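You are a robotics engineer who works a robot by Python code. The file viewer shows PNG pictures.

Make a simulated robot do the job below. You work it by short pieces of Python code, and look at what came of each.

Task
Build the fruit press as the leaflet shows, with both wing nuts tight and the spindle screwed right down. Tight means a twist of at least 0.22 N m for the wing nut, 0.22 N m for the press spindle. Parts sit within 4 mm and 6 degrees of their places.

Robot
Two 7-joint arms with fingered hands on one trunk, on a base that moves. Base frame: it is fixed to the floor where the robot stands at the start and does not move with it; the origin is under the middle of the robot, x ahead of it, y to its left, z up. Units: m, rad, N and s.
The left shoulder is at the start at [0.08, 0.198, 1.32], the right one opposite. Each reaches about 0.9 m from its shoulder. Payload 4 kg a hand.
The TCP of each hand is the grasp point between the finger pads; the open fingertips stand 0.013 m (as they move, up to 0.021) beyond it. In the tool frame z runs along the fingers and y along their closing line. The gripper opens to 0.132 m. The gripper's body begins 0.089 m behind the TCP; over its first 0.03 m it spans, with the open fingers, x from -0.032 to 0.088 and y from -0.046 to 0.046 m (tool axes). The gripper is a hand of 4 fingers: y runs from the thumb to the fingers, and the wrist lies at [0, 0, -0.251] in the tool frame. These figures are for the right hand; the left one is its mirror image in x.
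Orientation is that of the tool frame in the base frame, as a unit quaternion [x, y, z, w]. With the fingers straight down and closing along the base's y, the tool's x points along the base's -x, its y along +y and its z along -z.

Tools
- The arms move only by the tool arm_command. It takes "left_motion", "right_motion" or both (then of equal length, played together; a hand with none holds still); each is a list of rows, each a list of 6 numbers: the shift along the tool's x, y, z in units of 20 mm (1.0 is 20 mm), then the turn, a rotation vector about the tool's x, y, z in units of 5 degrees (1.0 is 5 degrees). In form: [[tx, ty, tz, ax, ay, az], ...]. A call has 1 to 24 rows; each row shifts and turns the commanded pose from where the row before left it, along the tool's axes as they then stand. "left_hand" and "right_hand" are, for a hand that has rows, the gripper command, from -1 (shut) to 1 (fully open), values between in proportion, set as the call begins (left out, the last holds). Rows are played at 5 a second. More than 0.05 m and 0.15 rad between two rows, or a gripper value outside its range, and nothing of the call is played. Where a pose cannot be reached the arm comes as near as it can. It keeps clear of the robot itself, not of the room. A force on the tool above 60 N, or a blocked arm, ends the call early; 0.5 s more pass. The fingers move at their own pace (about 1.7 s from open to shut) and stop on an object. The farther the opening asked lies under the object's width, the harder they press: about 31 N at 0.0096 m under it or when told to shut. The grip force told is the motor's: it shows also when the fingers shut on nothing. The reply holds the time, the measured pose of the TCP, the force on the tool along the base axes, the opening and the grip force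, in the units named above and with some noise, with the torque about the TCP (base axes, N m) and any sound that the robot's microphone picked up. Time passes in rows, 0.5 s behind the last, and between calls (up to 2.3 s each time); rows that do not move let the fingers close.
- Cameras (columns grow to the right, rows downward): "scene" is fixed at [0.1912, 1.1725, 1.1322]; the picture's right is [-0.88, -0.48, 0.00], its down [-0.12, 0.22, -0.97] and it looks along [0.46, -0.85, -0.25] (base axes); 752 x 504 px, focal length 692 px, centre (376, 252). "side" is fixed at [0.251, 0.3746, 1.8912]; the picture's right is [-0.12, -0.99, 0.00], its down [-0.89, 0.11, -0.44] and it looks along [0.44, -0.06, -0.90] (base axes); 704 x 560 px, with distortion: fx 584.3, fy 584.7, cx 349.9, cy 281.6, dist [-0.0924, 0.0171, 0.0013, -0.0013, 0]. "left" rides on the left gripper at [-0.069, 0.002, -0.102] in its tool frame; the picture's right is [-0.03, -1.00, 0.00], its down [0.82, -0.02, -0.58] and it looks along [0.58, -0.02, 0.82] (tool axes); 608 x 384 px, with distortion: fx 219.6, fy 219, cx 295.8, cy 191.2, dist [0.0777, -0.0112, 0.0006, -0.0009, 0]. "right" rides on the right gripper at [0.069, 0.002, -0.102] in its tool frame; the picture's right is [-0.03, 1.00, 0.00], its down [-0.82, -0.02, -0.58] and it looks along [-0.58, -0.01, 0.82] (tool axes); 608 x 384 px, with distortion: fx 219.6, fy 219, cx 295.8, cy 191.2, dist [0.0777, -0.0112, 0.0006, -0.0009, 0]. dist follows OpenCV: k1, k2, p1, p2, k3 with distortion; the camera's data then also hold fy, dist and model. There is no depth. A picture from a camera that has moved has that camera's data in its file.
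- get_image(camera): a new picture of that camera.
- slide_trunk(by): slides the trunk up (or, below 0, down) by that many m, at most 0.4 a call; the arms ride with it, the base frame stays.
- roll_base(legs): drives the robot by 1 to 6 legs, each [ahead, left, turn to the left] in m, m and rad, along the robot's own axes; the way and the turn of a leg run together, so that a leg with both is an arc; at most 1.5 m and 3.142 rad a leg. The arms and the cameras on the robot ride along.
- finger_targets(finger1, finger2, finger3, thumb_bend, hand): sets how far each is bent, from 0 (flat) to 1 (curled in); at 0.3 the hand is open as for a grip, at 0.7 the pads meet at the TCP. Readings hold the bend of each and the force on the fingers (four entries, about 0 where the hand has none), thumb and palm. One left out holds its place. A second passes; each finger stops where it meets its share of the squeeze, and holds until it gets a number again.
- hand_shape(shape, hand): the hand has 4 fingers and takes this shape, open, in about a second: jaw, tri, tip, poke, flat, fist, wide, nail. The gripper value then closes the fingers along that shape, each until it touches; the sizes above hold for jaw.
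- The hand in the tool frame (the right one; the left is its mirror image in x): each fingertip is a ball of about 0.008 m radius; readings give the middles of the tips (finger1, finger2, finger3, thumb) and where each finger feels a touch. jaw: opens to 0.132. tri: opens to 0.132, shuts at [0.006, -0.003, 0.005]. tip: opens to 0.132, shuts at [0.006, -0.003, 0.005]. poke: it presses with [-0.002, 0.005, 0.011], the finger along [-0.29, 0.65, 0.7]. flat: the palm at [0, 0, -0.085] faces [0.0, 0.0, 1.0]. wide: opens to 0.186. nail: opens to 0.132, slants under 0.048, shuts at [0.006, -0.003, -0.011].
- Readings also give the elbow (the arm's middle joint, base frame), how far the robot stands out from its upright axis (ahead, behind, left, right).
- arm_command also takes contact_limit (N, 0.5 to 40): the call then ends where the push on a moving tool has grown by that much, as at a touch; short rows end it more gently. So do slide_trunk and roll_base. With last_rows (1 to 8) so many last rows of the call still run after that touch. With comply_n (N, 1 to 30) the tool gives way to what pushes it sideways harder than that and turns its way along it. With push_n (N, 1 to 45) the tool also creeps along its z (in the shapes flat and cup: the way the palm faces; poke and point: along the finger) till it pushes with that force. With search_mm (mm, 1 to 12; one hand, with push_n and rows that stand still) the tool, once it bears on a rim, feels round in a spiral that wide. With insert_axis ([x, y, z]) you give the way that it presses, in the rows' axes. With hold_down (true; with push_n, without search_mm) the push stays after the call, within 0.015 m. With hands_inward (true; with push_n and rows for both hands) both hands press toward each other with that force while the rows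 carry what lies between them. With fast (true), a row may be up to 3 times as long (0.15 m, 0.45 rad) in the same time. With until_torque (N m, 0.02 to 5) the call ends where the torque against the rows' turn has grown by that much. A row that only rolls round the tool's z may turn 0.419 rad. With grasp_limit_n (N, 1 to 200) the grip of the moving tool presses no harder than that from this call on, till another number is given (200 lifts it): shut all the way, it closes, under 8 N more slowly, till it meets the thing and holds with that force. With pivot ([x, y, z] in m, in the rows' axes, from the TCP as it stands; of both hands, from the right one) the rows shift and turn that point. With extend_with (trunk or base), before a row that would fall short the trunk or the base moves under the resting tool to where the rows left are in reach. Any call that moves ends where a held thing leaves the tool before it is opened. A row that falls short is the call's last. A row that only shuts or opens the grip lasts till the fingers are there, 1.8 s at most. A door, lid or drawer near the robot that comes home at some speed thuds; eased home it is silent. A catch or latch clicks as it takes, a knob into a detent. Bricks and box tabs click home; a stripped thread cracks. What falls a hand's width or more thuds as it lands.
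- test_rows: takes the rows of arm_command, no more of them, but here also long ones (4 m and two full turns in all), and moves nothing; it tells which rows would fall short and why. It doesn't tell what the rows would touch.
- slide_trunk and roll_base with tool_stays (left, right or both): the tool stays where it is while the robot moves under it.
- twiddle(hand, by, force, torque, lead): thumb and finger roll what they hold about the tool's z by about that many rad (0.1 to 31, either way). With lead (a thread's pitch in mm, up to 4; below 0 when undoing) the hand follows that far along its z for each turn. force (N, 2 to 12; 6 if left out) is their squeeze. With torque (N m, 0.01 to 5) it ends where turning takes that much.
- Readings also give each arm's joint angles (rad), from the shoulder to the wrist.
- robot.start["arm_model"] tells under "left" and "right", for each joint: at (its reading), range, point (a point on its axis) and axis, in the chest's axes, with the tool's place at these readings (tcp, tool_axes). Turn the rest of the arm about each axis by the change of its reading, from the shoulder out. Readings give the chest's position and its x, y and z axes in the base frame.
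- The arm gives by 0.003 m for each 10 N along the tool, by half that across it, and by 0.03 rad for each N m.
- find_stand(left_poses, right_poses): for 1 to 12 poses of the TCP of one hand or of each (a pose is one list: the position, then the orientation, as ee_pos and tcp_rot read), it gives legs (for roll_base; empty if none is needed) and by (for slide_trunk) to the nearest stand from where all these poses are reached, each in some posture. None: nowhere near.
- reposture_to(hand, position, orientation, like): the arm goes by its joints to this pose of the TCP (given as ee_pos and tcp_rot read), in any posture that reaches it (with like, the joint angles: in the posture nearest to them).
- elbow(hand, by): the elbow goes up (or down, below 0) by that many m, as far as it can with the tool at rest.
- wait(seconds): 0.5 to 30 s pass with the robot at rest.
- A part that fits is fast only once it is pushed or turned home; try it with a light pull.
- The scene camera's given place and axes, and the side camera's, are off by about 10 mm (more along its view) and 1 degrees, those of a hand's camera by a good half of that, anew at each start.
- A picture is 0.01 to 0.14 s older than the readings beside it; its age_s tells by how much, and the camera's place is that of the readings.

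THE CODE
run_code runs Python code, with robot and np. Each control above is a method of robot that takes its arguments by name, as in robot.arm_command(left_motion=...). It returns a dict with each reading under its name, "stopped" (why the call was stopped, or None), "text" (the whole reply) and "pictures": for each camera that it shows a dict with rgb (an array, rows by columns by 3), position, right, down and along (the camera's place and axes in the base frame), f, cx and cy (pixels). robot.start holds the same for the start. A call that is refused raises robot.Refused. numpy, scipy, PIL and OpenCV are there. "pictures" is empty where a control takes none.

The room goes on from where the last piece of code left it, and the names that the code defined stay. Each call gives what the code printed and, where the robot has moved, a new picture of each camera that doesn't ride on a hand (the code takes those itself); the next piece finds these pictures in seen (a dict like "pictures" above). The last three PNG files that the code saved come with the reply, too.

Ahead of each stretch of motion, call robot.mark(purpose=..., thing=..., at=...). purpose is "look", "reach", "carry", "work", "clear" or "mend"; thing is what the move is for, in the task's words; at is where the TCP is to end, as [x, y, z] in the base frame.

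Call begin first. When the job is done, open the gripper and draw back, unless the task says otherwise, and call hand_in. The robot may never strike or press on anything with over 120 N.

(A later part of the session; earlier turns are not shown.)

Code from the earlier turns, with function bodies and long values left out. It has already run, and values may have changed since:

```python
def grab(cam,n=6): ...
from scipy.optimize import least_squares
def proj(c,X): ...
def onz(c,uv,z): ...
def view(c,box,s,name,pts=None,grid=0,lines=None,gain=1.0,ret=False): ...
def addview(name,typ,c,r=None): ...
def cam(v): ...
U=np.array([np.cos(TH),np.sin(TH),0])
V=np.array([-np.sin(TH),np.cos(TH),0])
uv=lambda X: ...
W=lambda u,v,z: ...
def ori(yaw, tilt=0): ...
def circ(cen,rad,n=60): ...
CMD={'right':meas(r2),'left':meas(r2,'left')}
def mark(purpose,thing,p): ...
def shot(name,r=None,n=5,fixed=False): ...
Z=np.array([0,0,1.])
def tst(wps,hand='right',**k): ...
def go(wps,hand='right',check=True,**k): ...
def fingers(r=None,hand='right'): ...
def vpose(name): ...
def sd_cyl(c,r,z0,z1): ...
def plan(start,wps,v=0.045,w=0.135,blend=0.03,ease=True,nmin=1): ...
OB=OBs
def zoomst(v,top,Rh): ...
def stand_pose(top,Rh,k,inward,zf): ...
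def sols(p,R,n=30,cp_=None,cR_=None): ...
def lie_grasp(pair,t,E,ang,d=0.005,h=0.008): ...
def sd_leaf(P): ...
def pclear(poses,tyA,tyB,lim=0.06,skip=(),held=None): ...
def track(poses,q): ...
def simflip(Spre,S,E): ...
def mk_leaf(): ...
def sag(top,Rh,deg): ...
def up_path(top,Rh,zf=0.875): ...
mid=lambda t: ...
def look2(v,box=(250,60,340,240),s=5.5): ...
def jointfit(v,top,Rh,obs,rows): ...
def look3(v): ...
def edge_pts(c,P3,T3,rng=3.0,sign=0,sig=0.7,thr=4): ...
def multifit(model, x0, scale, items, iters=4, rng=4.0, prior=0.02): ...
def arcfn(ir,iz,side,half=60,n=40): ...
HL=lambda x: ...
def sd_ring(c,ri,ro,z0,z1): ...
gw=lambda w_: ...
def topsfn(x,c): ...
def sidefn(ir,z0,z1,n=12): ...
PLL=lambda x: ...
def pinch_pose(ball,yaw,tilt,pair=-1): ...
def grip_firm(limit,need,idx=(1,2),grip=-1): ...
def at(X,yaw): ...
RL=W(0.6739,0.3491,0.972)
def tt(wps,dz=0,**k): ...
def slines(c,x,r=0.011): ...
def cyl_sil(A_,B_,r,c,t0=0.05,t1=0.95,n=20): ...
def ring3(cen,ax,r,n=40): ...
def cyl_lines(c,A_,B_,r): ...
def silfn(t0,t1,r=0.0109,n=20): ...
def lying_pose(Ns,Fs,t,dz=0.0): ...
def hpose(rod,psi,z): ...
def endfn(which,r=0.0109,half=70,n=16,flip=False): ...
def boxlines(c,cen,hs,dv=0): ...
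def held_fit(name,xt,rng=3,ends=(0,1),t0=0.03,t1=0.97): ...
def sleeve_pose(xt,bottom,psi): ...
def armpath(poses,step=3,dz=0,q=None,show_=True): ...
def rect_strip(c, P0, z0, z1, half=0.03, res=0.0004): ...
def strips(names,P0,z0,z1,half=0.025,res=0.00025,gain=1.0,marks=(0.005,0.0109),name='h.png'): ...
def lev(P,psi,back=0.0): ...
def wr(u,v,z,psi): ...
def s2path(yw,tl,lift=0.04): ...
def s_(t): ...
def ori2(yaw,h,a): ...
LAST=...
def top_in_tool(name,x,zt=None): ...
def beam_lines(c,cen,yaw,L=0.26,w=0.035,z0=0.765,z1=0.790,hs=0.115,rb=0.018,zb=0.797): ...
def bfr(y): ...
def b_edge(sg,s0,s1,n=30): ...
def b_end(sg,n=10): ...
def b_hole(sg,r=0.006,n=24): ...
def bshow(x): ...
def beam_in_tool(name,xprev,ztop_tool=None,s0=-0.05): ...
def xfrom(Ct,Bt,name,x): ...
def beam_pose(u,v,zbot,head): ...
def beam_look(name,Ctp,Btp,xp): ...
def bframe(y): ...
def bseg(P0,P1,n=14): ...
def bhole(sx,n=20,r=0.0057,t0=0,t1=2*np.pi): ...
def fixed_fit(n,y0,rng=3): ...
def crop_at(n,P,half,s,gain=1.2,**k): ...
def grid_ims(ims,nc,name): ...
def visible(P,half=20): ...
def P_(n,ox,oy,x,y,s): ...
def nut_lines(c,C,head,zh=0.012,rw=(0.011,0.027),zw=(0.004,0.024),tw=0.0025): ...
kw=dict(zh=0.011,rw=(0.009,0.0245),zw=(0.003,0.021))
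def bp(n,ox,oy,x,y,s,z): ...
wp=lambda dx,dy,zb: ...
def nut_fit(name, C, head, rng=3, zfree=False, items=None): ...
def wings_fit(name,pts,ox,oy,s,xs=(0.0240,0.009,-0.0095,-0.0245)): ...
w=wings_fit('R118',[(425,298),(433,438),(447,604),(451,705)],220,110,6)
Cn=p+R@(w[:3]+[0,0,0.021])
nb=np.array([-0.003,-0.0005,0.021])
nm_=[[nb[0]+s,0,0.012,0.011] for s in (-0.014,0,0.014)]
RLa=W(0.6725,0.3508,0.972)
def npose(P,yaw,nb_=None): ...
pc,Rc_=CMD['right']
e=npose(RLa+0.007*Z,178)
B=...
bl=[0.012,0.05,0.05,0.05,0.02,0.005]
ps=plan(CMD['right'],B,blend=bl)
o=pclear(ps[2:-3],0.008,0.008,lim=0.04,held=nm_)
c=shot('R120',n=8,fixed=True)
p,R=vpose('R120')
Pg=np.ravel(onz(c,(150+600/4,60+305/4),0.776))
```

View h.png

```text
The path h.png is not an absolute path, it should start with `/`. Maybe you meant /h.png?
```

```python
ims=[crop_at('R120',Pg,45,8,grid=10),crop_at('R120S',Pg,18,20,grid=10),crop_at('R120D',Pg,18,20,grid=10)]
grid_ims(ims,3,'n1.png');print('ok')
```

```text
ok
at 461 s; hardest press of base, trunk or arm so far: 49 N; pictures: none, as the robot has not moved
```

```python
ims=[crop_at('R120',Pg,45,9,grid=10)];grid_ims(ims,1,'n1.png')
grid_ims([crop_at('R120S',Pg,18,18,grid=10),crop_at('R120D',Pg,18,18,grid=10)],2,'n2.png')
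```

```text
at 461 s; hardest press of base, trunk or arm so far: 49 N; pictures: n1.png, n2.png
```

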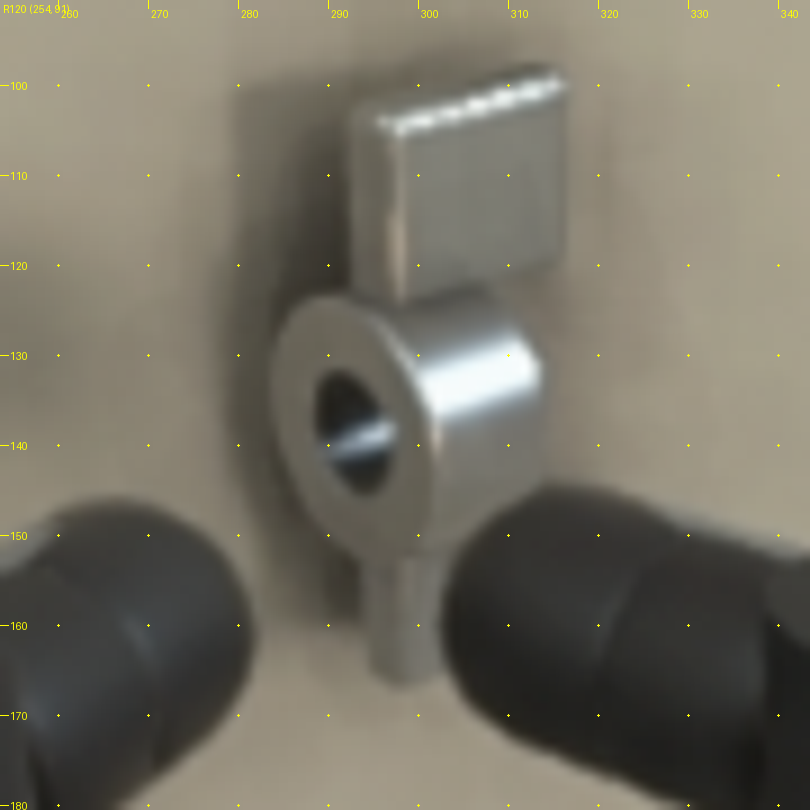

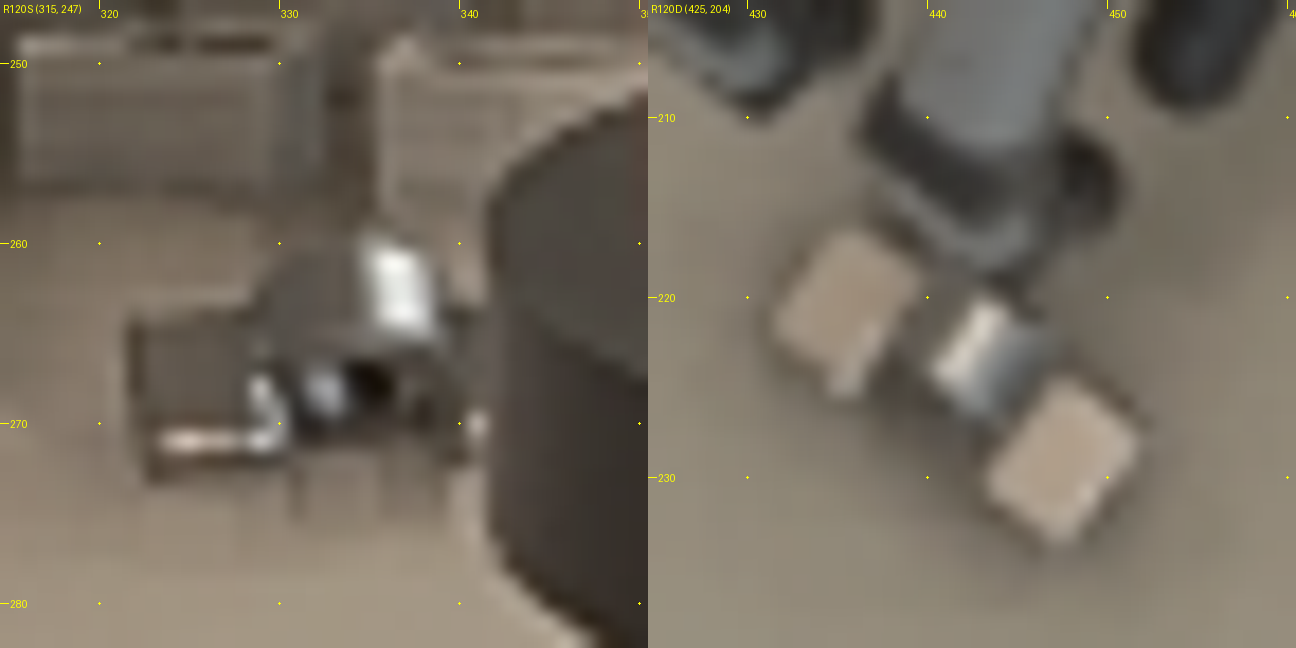

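```python
def nutR(head,th):
    # x: span (heading), z: nut axis, tipped by th toward the left of the heading
    a=np.cos(np.radians(head))*U+np.sin(np.radians(head))*V;b=np.cross(Z,a);z=np.cos(np.radians(th))*Z+np.sin(np.radians(th))*b
    return np.c_[a,np.cross(z,a),z]
def nut_lines3(c,C,Rn,zh=0.011,rw=(0.009,0.0245),zw=(0.003,0.021),tw=0.0025):
    L=[circ([0,0,0],0.011),circ([0,0,zh],0.011),circ([0,0,0],0.005)]
    for s in (1,-1):
        for z_ in zw: L.append(np.array([[s*r_,t_,z_] for r_,t_ in ((rw[0],tw),(rw[1],tw),(rw[1],-tw),(rw[0],-tw),(rw[0],tw))]))
        for t_ in (tw,-tw):
            for r_ in rw: L.append(np.array([[s*r_,t_,zw[0]],[s*r_,t_,zw[1]]]))
    return [proj(c,C+l@Rn.T) for l in L]
obs=[(P_('R120',254,91,355,432,9),(0,0,0),1),(P_('R120',254,91,395,127,9),(-0.024,-0.002,0.0035),1),(P_('R120',254,91,562,84,9),(-0.024,-0.002,0.0205),1),(P_('R120',254,91,565,255,9),(-0.009,-0.002,0.021),0.5),(P_('R120',254,91,403,686,9),(0.0245,0,0.003),1),
 (P_('R120D',425,204,200,228,18),(0.0245,-0.0025,0.003),0.3),(P_('R120D',425,204,124,315,18),(0.0245,-0.0025,0.021),0.3),(P_('R120D',425,204,489,440,18),(-0.0245,-0.0025,0.003),0.3),(P_('R120D',425,204,415,541,18),(-0.0245,-0.0025,0.021),0.3)]
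def rest_h(th):
    Rn=nutR(0,th);P=np.r_[circ([0,0,0],0.011),circ([0,0,0.011],0.011),[[0,t_,z_] for t_ in (0.0025,-0.0025) for z_ in (0.003,0.021)]];return -(P@Rn.T)[:,2].min()
def f(y):
    C=W(y[0],y[1],0.765+rest_h(y[3])+y[4]);Rn=nutR(y[2],y[3])
    return np.r_[np.concatenate([w_*(proj(c_,C+Rn@np.array(m))[0]-np.array(q)) for (c_,q),m,w_ in obs]),y[4]*3000]
so=least_squares(f,[0.904,-0.152,27,130,0],x_scale=[.001,.001,1,1,.001]);y=so.x;print(y.round(4),so.fun.round(1))
Cn=W(y[0],y[1],0.765+rest_h(y[3])+y[4]);Rn=nutR(y[2],y[3]);yn=y
grid_ims([crop_at('R120',Pg,45,8,lines=nut_lines3(cam('R120'),Cn,Rn))],1,'n1.png')
grid_ims([crop_at(n,Pg,18,18,lines=nut_lines3(cam(n),Cn,Rn)) for n in ('R120S','R120D')],2,'n2.png')
for zn in (0.006,0.007,0.008): print(zn,uv(Cn+Rn[:,2]*zn).round(4))
```

```text
[  0.9035  -0.1511  28.1049 127.8924  -0.    ] [ 0.4  0.4 -0.2 -0.2  0.  -0.4  0.   0.9 -0.3 -0.2 -0.2 -0.4 -0.3  0.1  0.2 -0.3  0.1  0.1 -0. ]
0.006 [ 0.9013 -0.1469  0.7767]
0.007 [ 0.9009 -0.1462  0.7761]
0.008 [ 0.9006 -0.1455  0.7755]
at 461 s; hardest press of base, trunk or arm so far: 49 N; pictures: n1.png, n2.png
```

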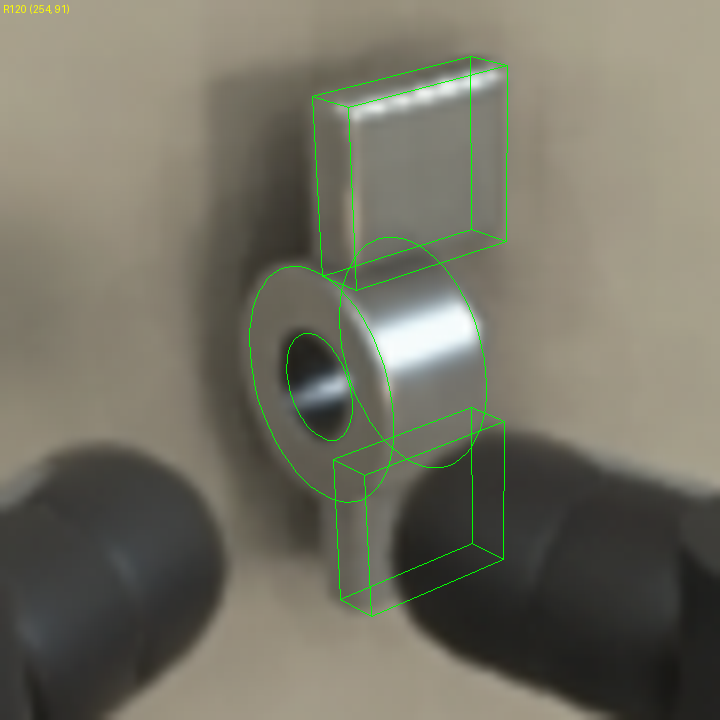

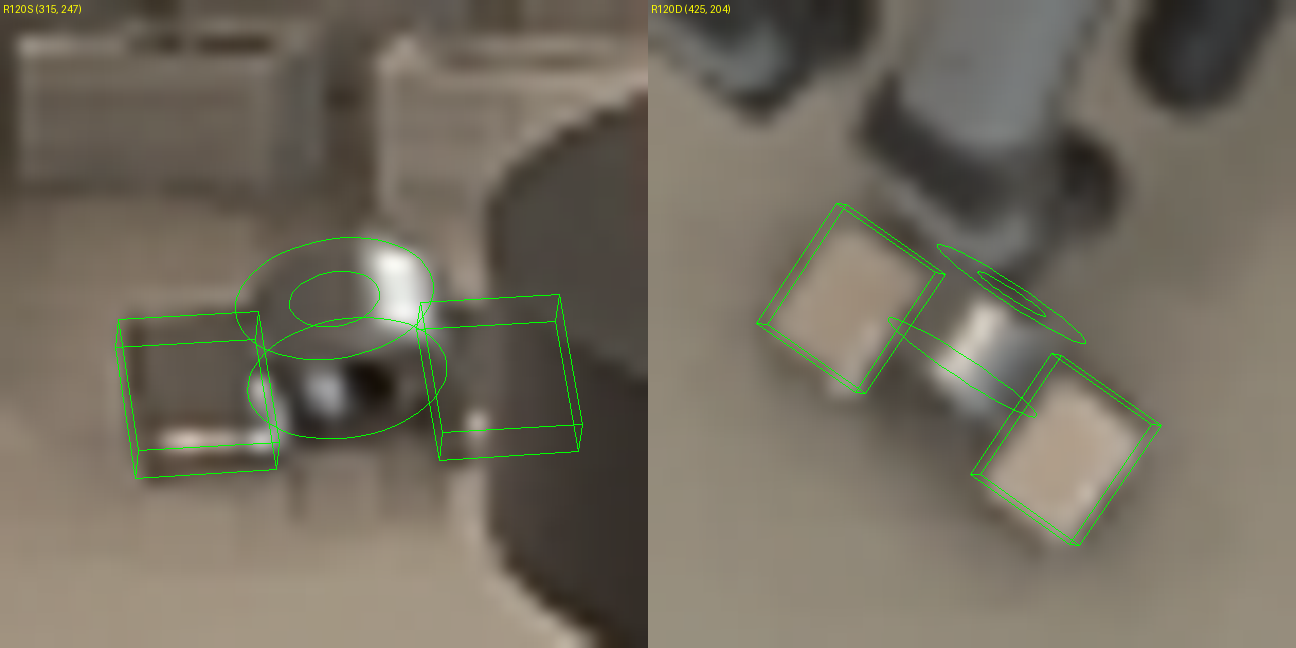

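```python
OB['nut2']=sd_cyl((0.901,-0.146),0.02,0.76,0.789)
Pax=Cn+Rn[:,2]*0.007;yw=yn[2]-90
def apose(P,tl,yw_=None): return pinch_pose(P,yw if yw_ is None else yw_,tl,+1)
g1=apose(Pax,40)
A=[apose(Pax+0.04*Z,22,yw+40),apose(Pax+0.02*Z,40)]
ps=plan(CMD['right'],A,blend=0.01);print(len(ps),tst(A+[g1,apose(Pax+0.005*Z,0),apose(Pax,50)],blend=0.0),pclear(ps,0.039,0.039,lim=0.03),pclear([g1],0.039,0.039,lim=0.03),pclear([apose(Pax,50)],0.039,0.039,lim=0.03));q=armpath(ps+[g1],step=4)
mark('mend','wing nut',g1[0])
r=go(A,blend=0.01,grip=gw(0.060));fingers()
c=shot('R121',fixed=True)
view(c,(190,60,400,260),5,'h.png',gain=1.3,lines=nut_lines3(c,Cn,Rn))
```

```text
16 None [(12.1, 'nut2', 'fingerA+1', 1.0), (23.1, 'trayF', 'fingerA+1', 1.0), (28.1, 'table', 'fingerA+1', 1.0)] [(3.1, 'trayF', 'fingerA+1', 0.0), (8.1, 'table', 'fingerA+1', 0.0), (10.8, 'nut2', 'fingerA+1', 0.0)] [(3.1, 'trayF', 'fingerA+1', 0.0), (8.1, 'table', 'fingerA+1', 0.0), (10.8, 'nut2', 'fingerA+1', 0.0)]
0 [ 0.912 -0.147  0.836] q [ 0.74  0.27  0.61  0.75  0.63 -1.95 -1.28] e 0.0001 elb [ 0.6  -0.17  1.11] w [ 0.91 -0.15  1.09] [(101, 'shelf'), (133, 'wallB')]
4 [ 0.914 -0.15   0.831] q [ 0.72  0.06  0.68  0.93  0.48 -1.76 -0.92] e 0.0 elb [ 0.55 -0.17  1.08] w [ 0.86 -0.14  1.08] [(111, 'shelf'), (159, 'nut2')]
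8 [ 0.913 -0.152  0.825] q [ 0.62 -0.05  0.68  1.02  0.18 -1.58 -0.38] e 0.0 elb [ 0.52 -0.16  1.06] w [ 0.82 -0.1   1.05] [(139, 'shelf'), (145, 'nut2')]
12 [ 0.908 -0.155  0.815] q [ 0.47  0.08  0.57  0.87 -0.13 -1.65  0.28] e 0.0 elb [ 0.54 -0.14  1.07] w [ 0.82 -0.03  1.02] [(124, 'beam'), (128, 'nut2')]
16 [ 0.906 -0.156  0.792] q [ 0.44  0.21  0.46  0.73 -0.22 -1.64  0.53] e 0.0 elb [ 0.56 -0.12  1.07] w [ 0.83 -0.01  0.98] [(104, 'beam'), (105, 'trayF')]
t 465.1 stop None uvz [ 0.9061 -0.1532  0.8108] F [0.4, 0.1, 0.3] T [0.02, 0.0, 0.01] w 0.0599 g 0.1 q [0.436, 0.161, 0.525, 0.771, -0.188, -1.7, 0.52]
  err mm [ 0.2  2.3 -0.7] deg [-0.02 -0.14 -0.32] {"right joints allow a turn about the tool's z of": [2.443, -3.491], 'hardest press of base, trunk or arm so far': '49 N', 'stops so far': 1}
  bend [0.52, 0.52, 0.52, 0.52] forces [0.0, 0.0, 0.0, 0.0, 0.0, 0.0] tips [[0.0182, 0.0379, 0.005], [-0.0185, 0.0383, 0.0051], [-0.0177, -0.0371, 0.005], [0.0185, -0.0379, 0.0052]] touch None
at 465 s; hardest press of base, trunk or arm so far: 49 N; pictures: scene, side, h.png
```

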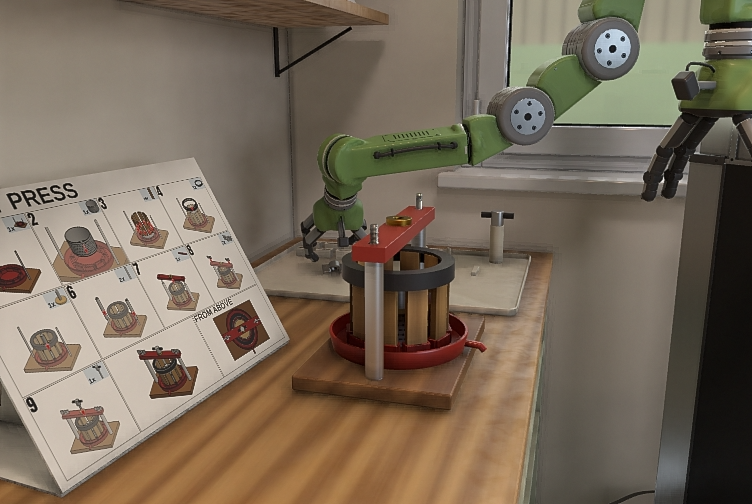

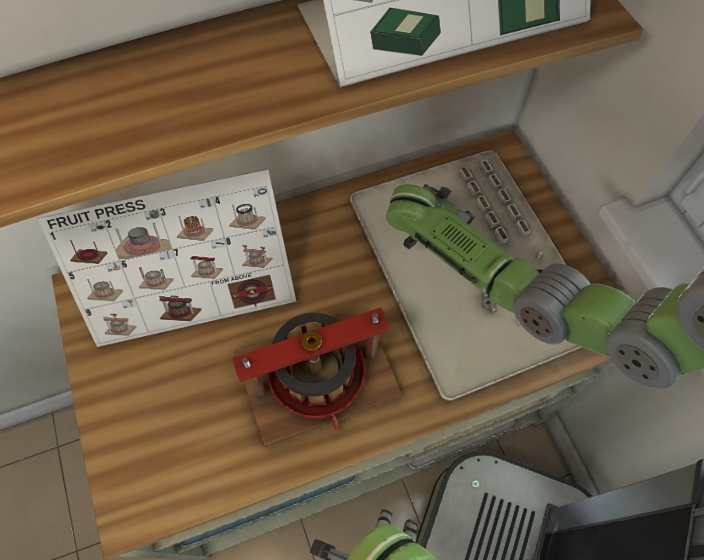

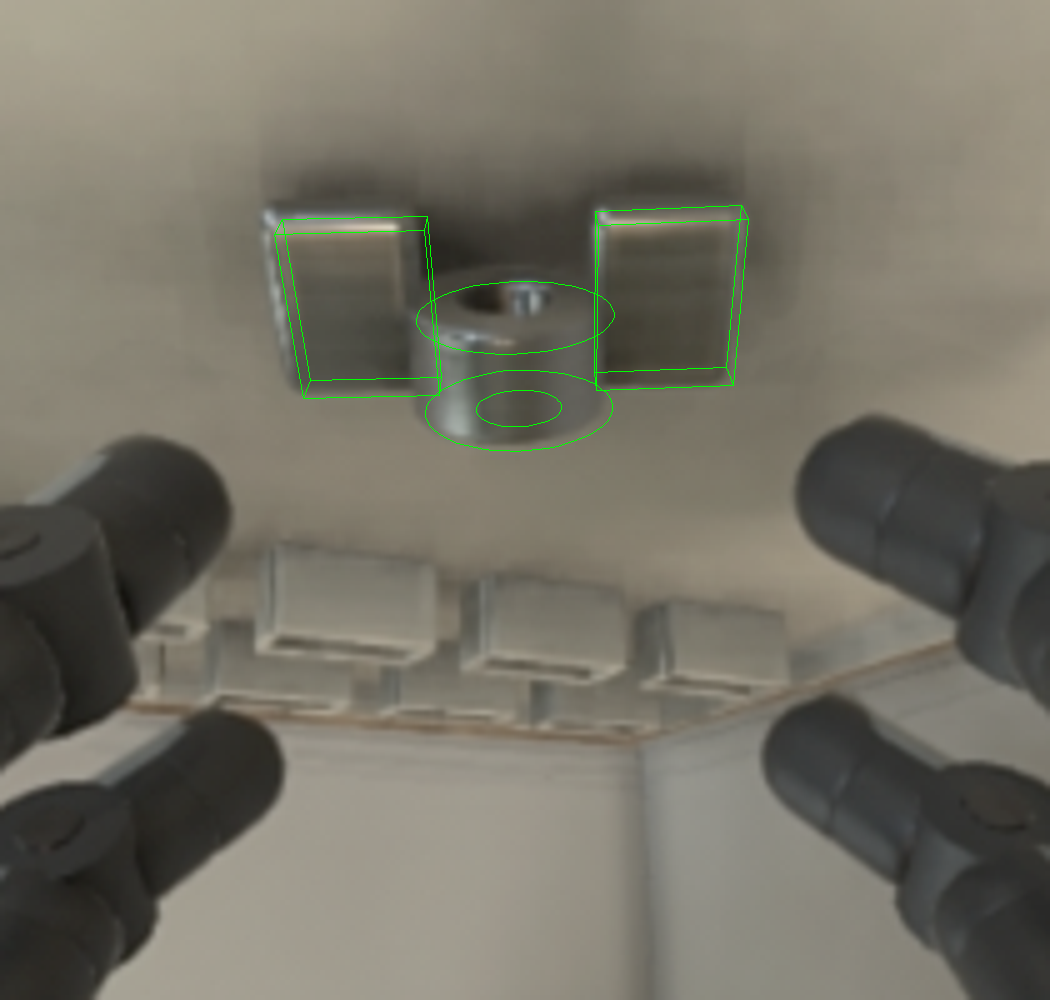

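```python
def nut_pts_fit(name,pts,ox,oy,s,C,Rn,wz=0.0):
    c=cam(name);M=np.array([m for _,m in pts]);obs=np.array([(ox+a/s-0.5,oy+b/s-0.5) for (a,b),_ in pts])
    so=least_squares(lambda d:np.r_[(proj(c,C+d+M@Rn.T)-obs).ravel(),d*100,d[2]*wz],np.zeros(3),x_scale=0.001);print('shift',(uv(so.x)*1000).round(1),'res',so.fun[:-4].round(1));return C+so.x
pts=[((268,226),(-0.025,-0.0025,0.021)),((748,217),(0.025,-0.0025,0.021)),((297,392),(-0.025,-0.0025,0.003)),((733,383),(0.025,-0.0025,0.003))]
Cn2=nut_pts_fit('R121',pts,190,60,5,Cn,Rn,wz=300)
Pax=Cn2+Rn[:,2]*0.007;p,R=vpose('R121');d=Pax-(p+R@np.array([0.0188,0,0.005]));print(uv(Pax),uv(d))
pc,Rc_=CMD['right']
r=go([(pc+d*[1,1,0]-0.008*Z,Rc_),(pc+d,Rc_)],v=0.012,blend=0.003,contact_limit=3);fingers()
c=shot('R122');p,R=vpose('R122');print('axle in tool',R.T@(Pax-p))
view(c,(190,90,400,240),5,'h.png',gain=1.3,lines=nut_lines3(c,Cn2,Rn),pts=proj(c,np.array([Pax+s*0.025*Rn[:,0] for s in (1,-1)]+[p+R@np.array([0.0188,s*0.038,0.005]) for s in (1,-1)])))
```

```text
shift [-0.1 -0.6 -0.9] res [-0.1  0.7  0.1 -0.5 -0.   0.3  0.  -0.5]
[ 0.9008 -0.1468  0.7752] [ 0.0018 -0.0035 -0.0209]
t 466.5 stop None uvz [ 0.9078 -0.1572  0.7909] F [0.6, 0.2, 0.1] T [0.04, -0.01, 0.01] w 0.0599 g 0.1 q [0.445, 0.208, 0.463, 0.717, -0.229, -1.623, 0.525]
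  err mm [0.1 1.8 0.3] deg [-0.02 -0.14 -0.32] {"right joints allow a turn about the tool's z of": [2.443, -3.491], 'hardest press of base, trunk or arm so far': '49 N', 'stops so far': 1}
  bend [0.52, 0.52, 0.52, 0.52] forces [0.2, 0.0, 0.0, 0.0, 0.1, 0.1] tips [[0.0182, 0.0379, 0.005], [-0.0185, 0.0383, 0.0051], [-0.0177, -0.0371, 0.005], [0.0185, -0.0379, 0.0052]] touch None
axle in tool [0.0198 0.0005 0.0045]
at 467 s; hardest press of base, trunk or arm so far: 49 N; pictures: scene, side, h.png
```

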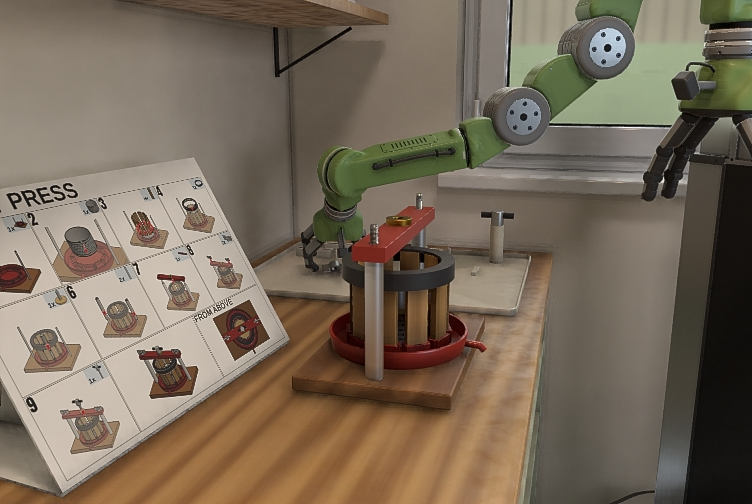

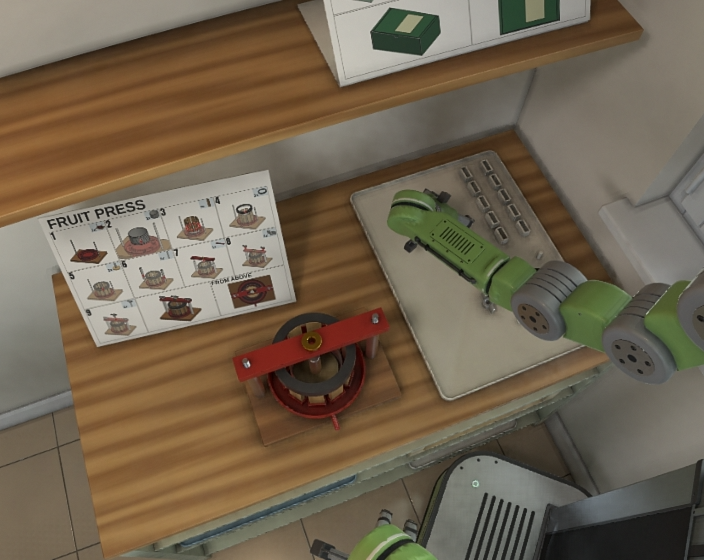

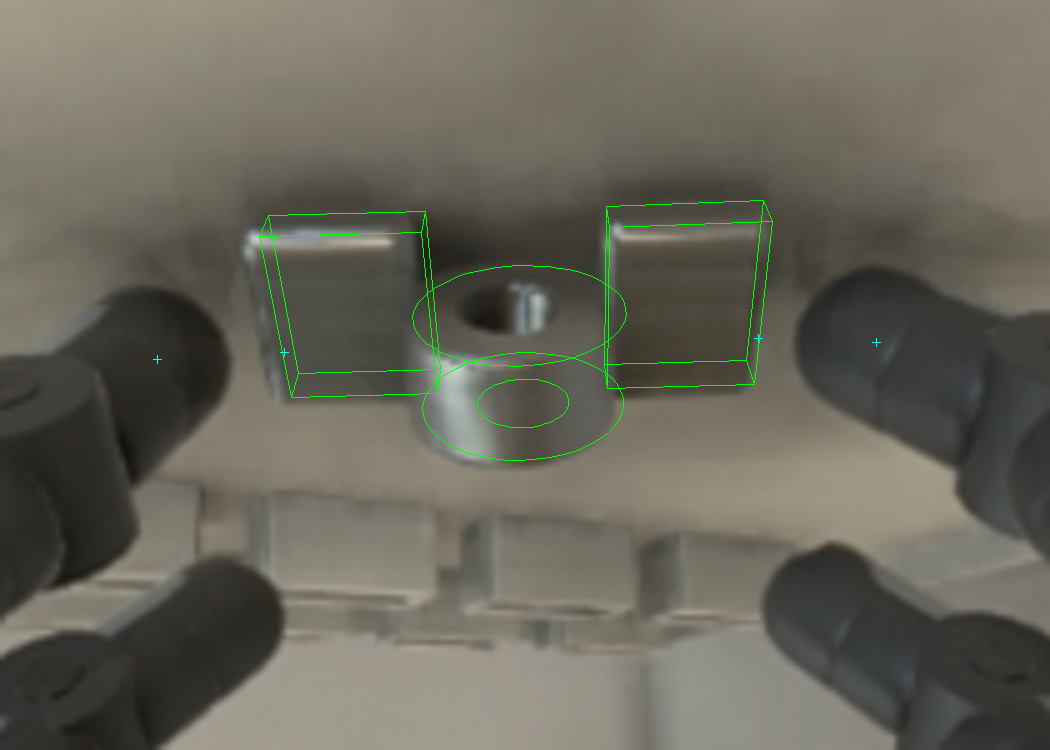

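```python
r=go([],hold=1,grip=-1,grasp_limit_n=4);fingers()
c=shot('R123')
view(c,(190,90,400,240),5,'h.png',gain=1.3,lines=nut_lines3(c,Cn2,Rn))
```

```text
t 467.8 stop None uvz [ 0.9076 -0.1572  0.791 ] F [0.3, 0.2, 0.9] T [0.05, -0.02, 0.0] w 0.0426 g 0.0 q [0.445, 0.206, 0.464, 0.719, -0.227, -1.623, 0.525]
  err mm [-0.1  1.9  0.4] deg [ 0.07 -0.21 -0.29] {'right_mean force': [-0.05, 0.08, 0.83], "right joints allow a turn about the tool's z of": [2.443, -3.491], 'hardest press of base, trunk or arm so far': '49 N', 'stops so far': 1}
  bend [0.55, 0.61, 0.61, 0.55] forces [1.5, 0.0, 0.0, 0.0, 0.5, 0.0] tips [[0.0185, 0.0324, 0.0055], [-0.0181, 0.0223, 0.0048], [-0.0183, -0.0229, 0.0058], [0.0177, -0.0321, 0.0048]] touch [[0.0215, 0.0299, 0.0116], None, None, [0.0181, -0.0251, 0.0038]]
at 468 s; hardest press of base, trunk or arm so far: 49 N; pictures: scene, side, h.png
```

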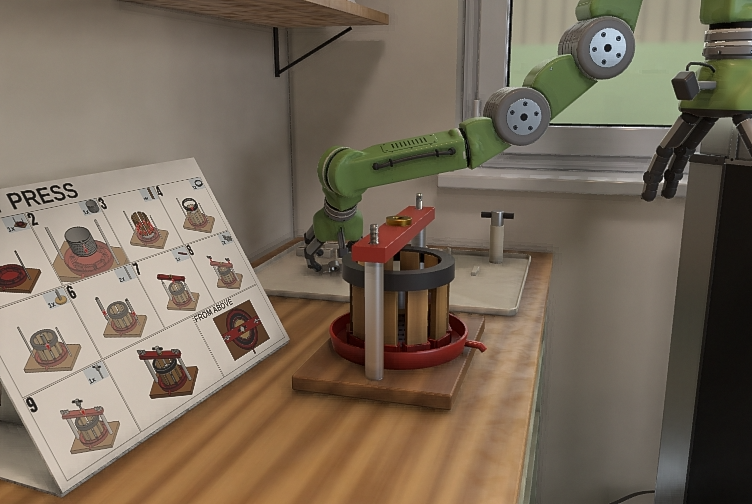

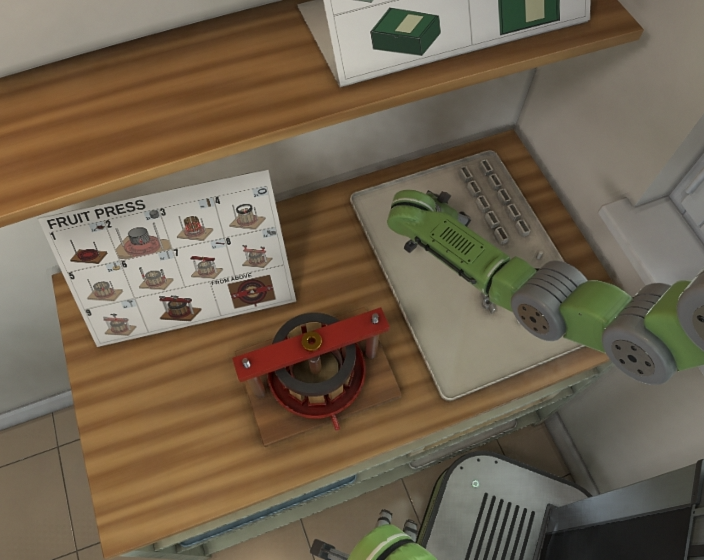

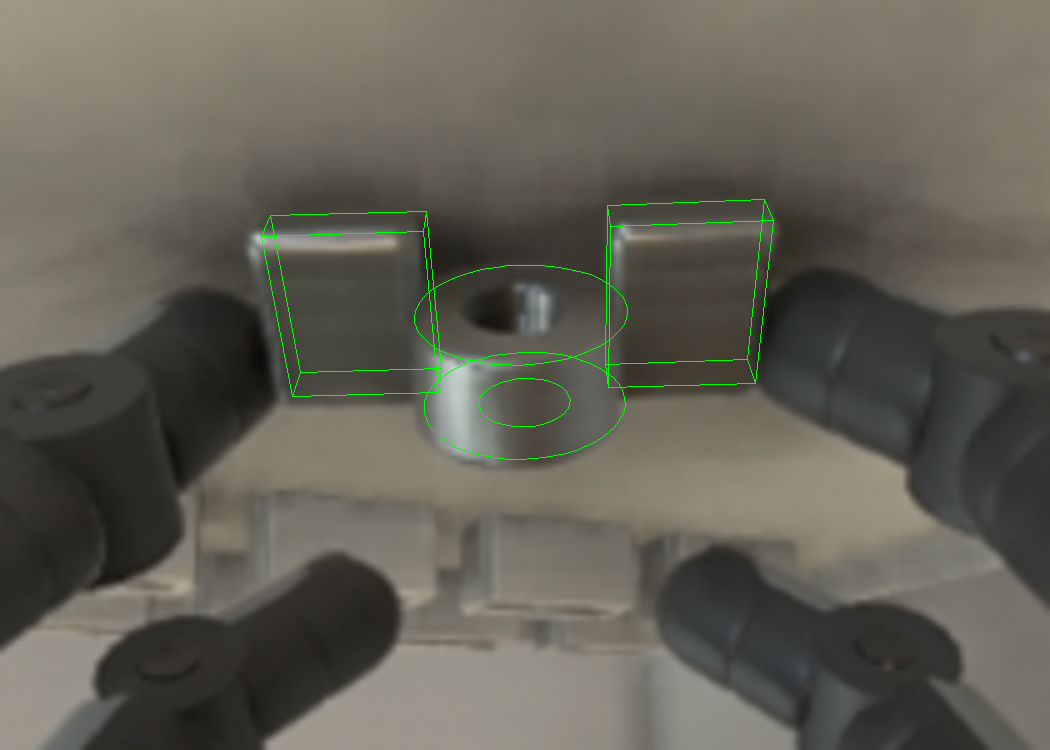

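```python
r=grip_firm(9,6,idx=(0,4))
c=shot('R124')
view(c,(190,90,400,240),5,'h.png',gain=1.3,lines=nut_lines3(c,Cn2,Rn))
```

```text
t 470.1 stop None uvz [ 0.9072 -0.1575  0.7905] F [0.1, 0.3, 2.2] T [0.06, -0.02, -0.02] w 0.0281 g 8.7 q [0.447, 0.206, 0.463, 0.717, -0.229, -1.62, 0.524]
  bend [0.56, 0.7, 0.72, 0.57] forces [9.2, 0.0, 0.0, 0.0, 7.6, 0.0] tips [[0.018, 0.0312, 0.0049], [-0.0175, 0.0071, 0.0046], [-0.0179, -0.0047, 0.0056], [0.0176, -0.029, 0.0046]] touch [[0.0185, 0.0257, 0.0054], None, None, [0.0176, -0.0251, 0.0032]]
at 470 s; hardest press of base, trunk or arm so far: 49 N; pictures: scene, side, h.png
```

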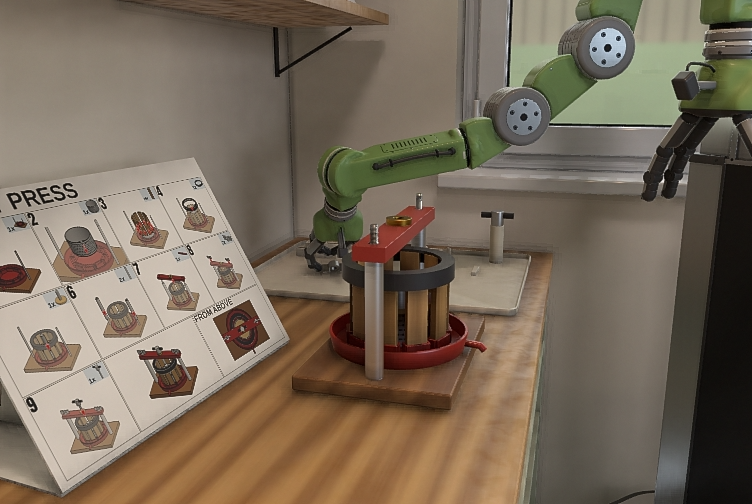

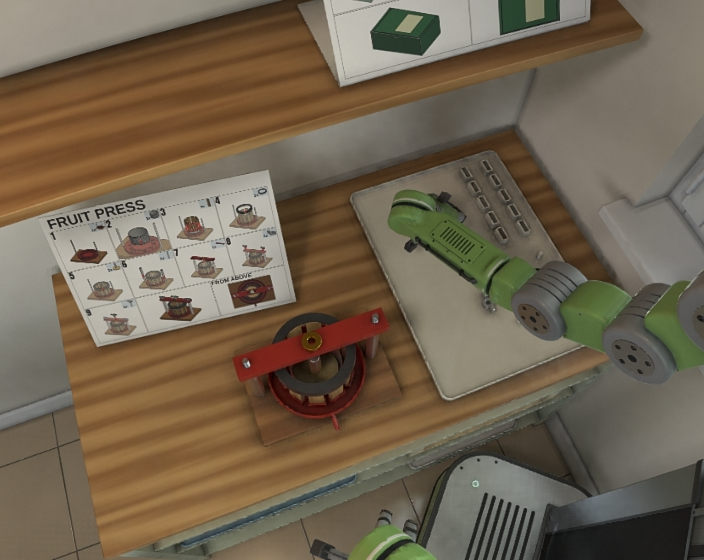

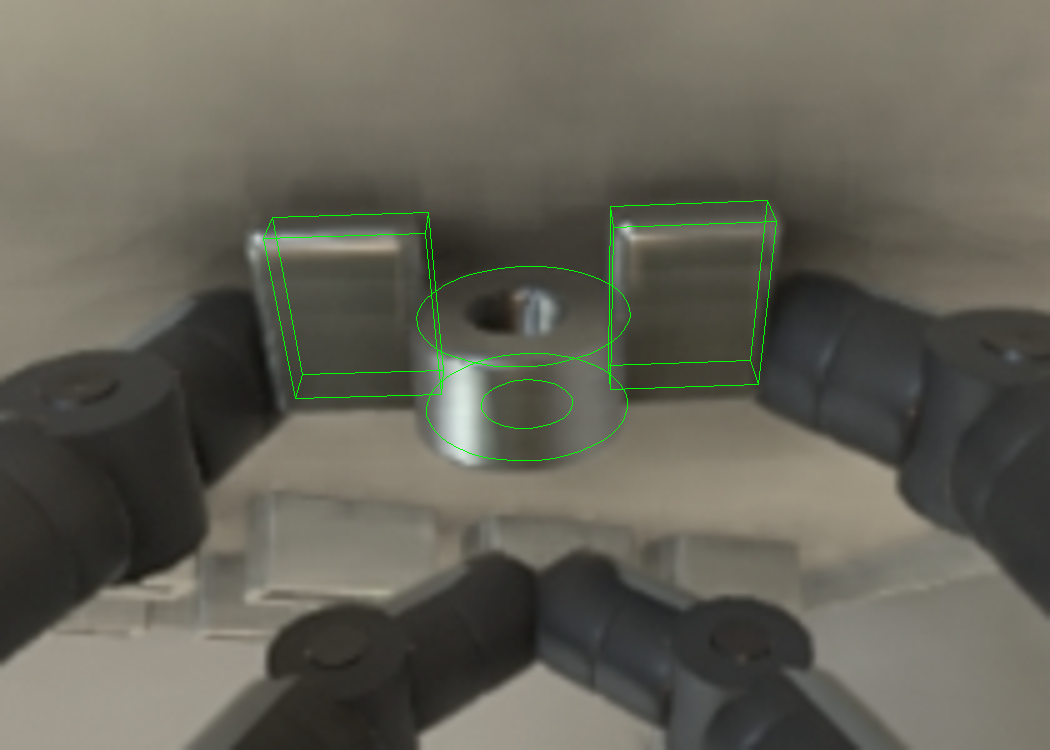

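```python
pc,Rc_=CMD['right'];bt=np.array([0.018,0,0.005]);Pb=pc+Rc_@bt;print(uv(Pb))
S_=[apose(Pb+0.0045*Z,39)]+[apose(Pb+0.005*Z,t_) for t_ in (30,21,12,3)]+[apose(Pb+0.0022*Z,2)]
r=go(S_,v=0.008,w=0.11,blend=0.001);fingers()
c=shot('R125',fixed=True);p,R=vpose('R125');print('ball',uv(p+R@bt))
p4,R4=vpose('R124');Rn5=R@R4.T@Rn;Cn5=p+R@R4.T@(Cn2-p4)
view(c,(190,90,400,240),5,'h.png',gain=1.3,lines=nut_lines3(c,Cn5,Rn5))
grid_ims([crop_at('R125S',Pb,22,18,lines=nut_lines3(cam('R125S'),Cn5,Rn5))],1,'s.png')
```

```text
[ 0.9027 -0.1497  0.7752]
t 472.4 stop None uvz [ 0.9127 -0.1636  0.7829] F [0.9, 0.2, 0.2] T [-0.04, 0.01, -0.01] w 0.0288 g 4.2 q [0.766, 0.33, 0.529, 0.595, 0.492, -1.719, 0.103]
  err mm [ 1.6  1.9 -0.2] deg [-0.19 -0.3  -0.23] {"right joints allow a turn about the tool's z of": [2.967, -3.142], 'hardest press of base, trunk or arm so far': '49 N', 'stops so far': 1}
  bend [0.56, 0.7, 0.71, 0.56] forces [3.5, 0.0, 0.0, 0.1, 3.4, 0.0] tips [[0.018, 0.0312, 0.0049], [-0.0184, 0.0085, 0.0042], [-0.0179, -0.0047, 0.0056], [0.0175, -0.0301, 0.0054]] touch [[0.0183, 0.0254, 0.0037], None, None, [0.0178, -0.0256, 0.0021]]
ball [ 0.9026 -0.1488  0.7769]
at 472 s; hardest press of base, trunk or arm so far: 49 N; pictures: scene, side, h.png, s.png
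```

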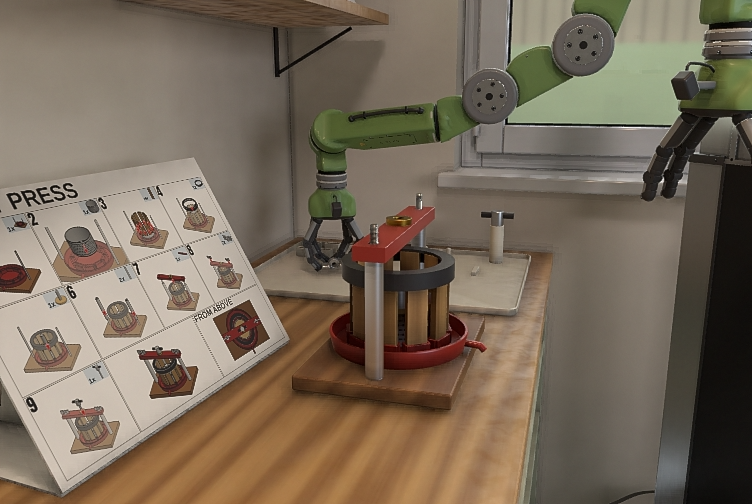

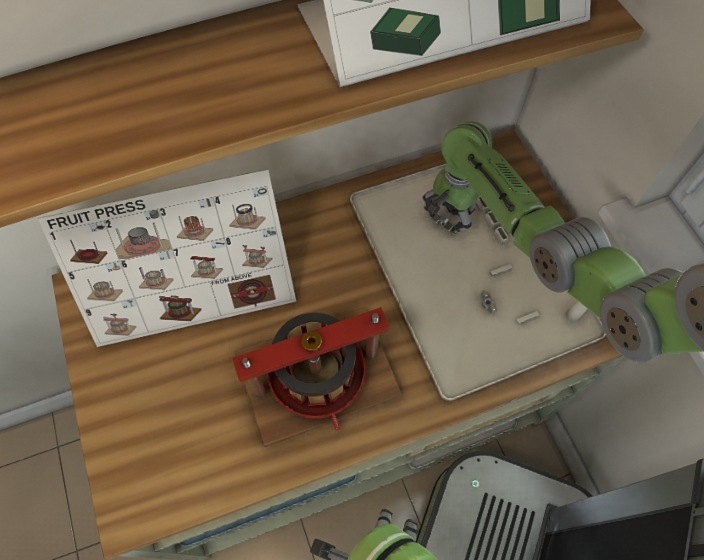

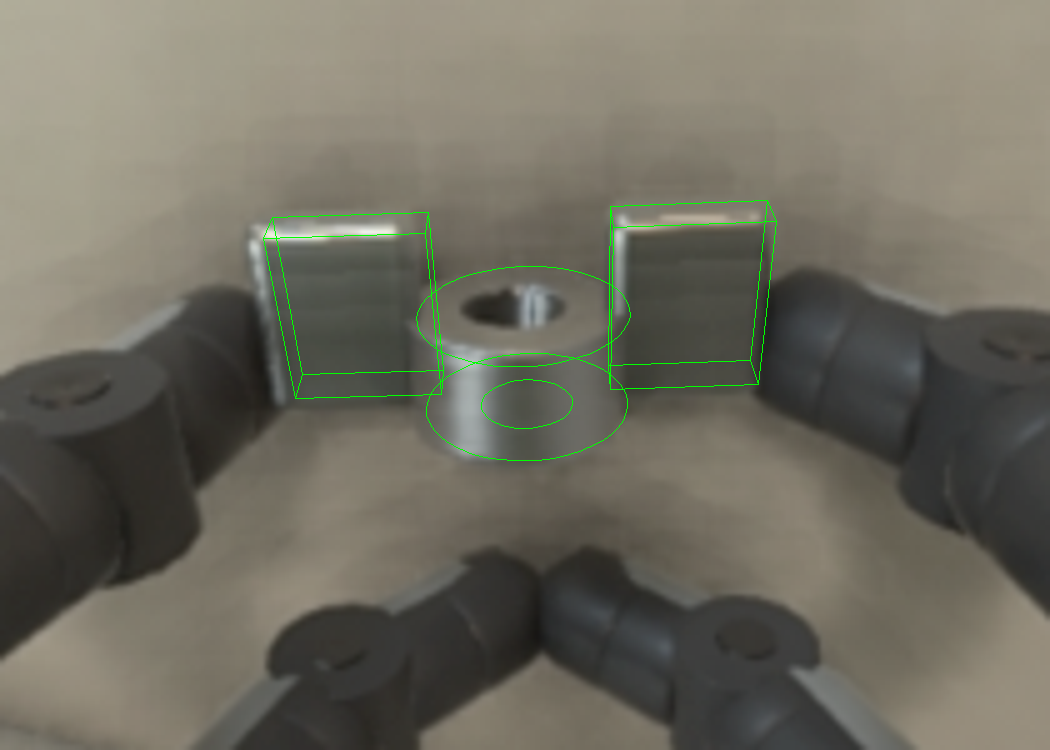

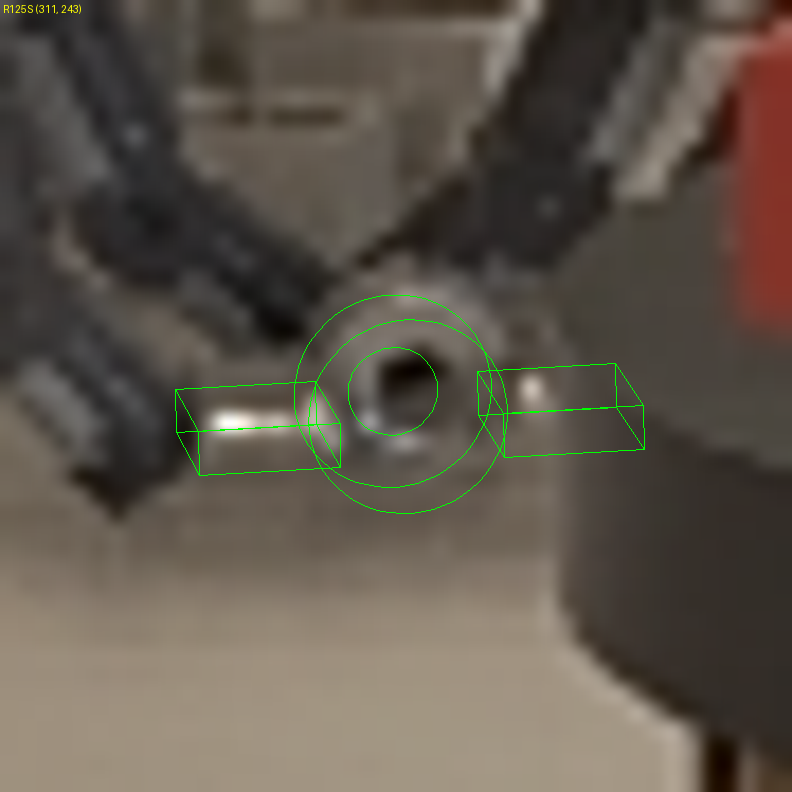

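```python
pc,Rc_=CMD['right']
r=go([(pc-0.0022*Z,Rc_)],v=0.003,contact_limit=2.5);fingers()
r=go([],hold=2,grip=gw(0.062));fingers()
c=shot('R126',fixed=True);p,R=vpose('R126');print('ball',uv(p+R@bt))
view(c,(190,90,400,240),5,'h.png',gain=1.3,grid=20)
grid_ims([crop_at('R126S',Pb,22,18),crop_at('R126D',Pb,22,18)],2,'s.png')
```

```text
t 473.4 stop None uvz [ 0.9126 -0.1646  0.7809] F [-0.5, 0.5, 0.7] T [0.01, 0.02, 0.0] w 0.0288 g 3.4 q [0.766, 0.333, 0.522, 0.592, 0.489, -1.712, 0.099]
  err mm [1.5 0.9 0. ] deg [-0.19 -0.3  -0.23] {"right joints allow a turn about the tool's z of": [2.967, -3.142], 'hardest press of base, trunk or arm so far': '49 N', 'stops so far': 1}
  bend [0.56, 0.7, 0.71, 0.56] forces [3.4, 0.1, 0.1, 0.0, 3.3, 0.0] tips [[0.018, 0.0312, 0.0049], [-0.0184, 0.0085, 0.0042], [-0.0179, -0.0047, 0.0056], [0.0175, -0.0301, 0.0054]] touch [[0.0191, 0.0246, 0.0044], None, None, [0.0178, -0.0248, 0.0022]]
t 475.3 stop None uvz [ 0.9125 -0.1646  0.7811] F [0.0, 0.0, 0.0] T [-0.05, -0.01, 0.04] w 0.062 g 0.0 q [0.766, 0.333, 0.522, 0.592, 0.489, -1.714, 0.099]
  err mm [1.4 0.9 0.2] deg [-0.19 -0.3  -0.23] {'right_mean force': [0.11, -0.13, -0.3], "right joints allow a turn about the tool's z of": [2.967, -3.142], 'hardest press of base, trunk or arm so far': '49 N', 'stops so far': 1}
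  bend [0.51, 0.51, 0.51, 0.51] forces [0.1, 0.0, 0.1, 0.1, 0.0, 0.0] tips [[0.0179, 0.0385, 0.0064], [-0.0178, 0.0385, 0.0053], [-0.0172, -0.0387, 0.0057], [0.0176, -0.0385, 0.0063]] touch None
ball [ 0.9025 -0.1494  0.7758]
at 475 s; hardest press of base, trunk or arm so far: 49 N; pictures: scene, side, h.png, s.png
```

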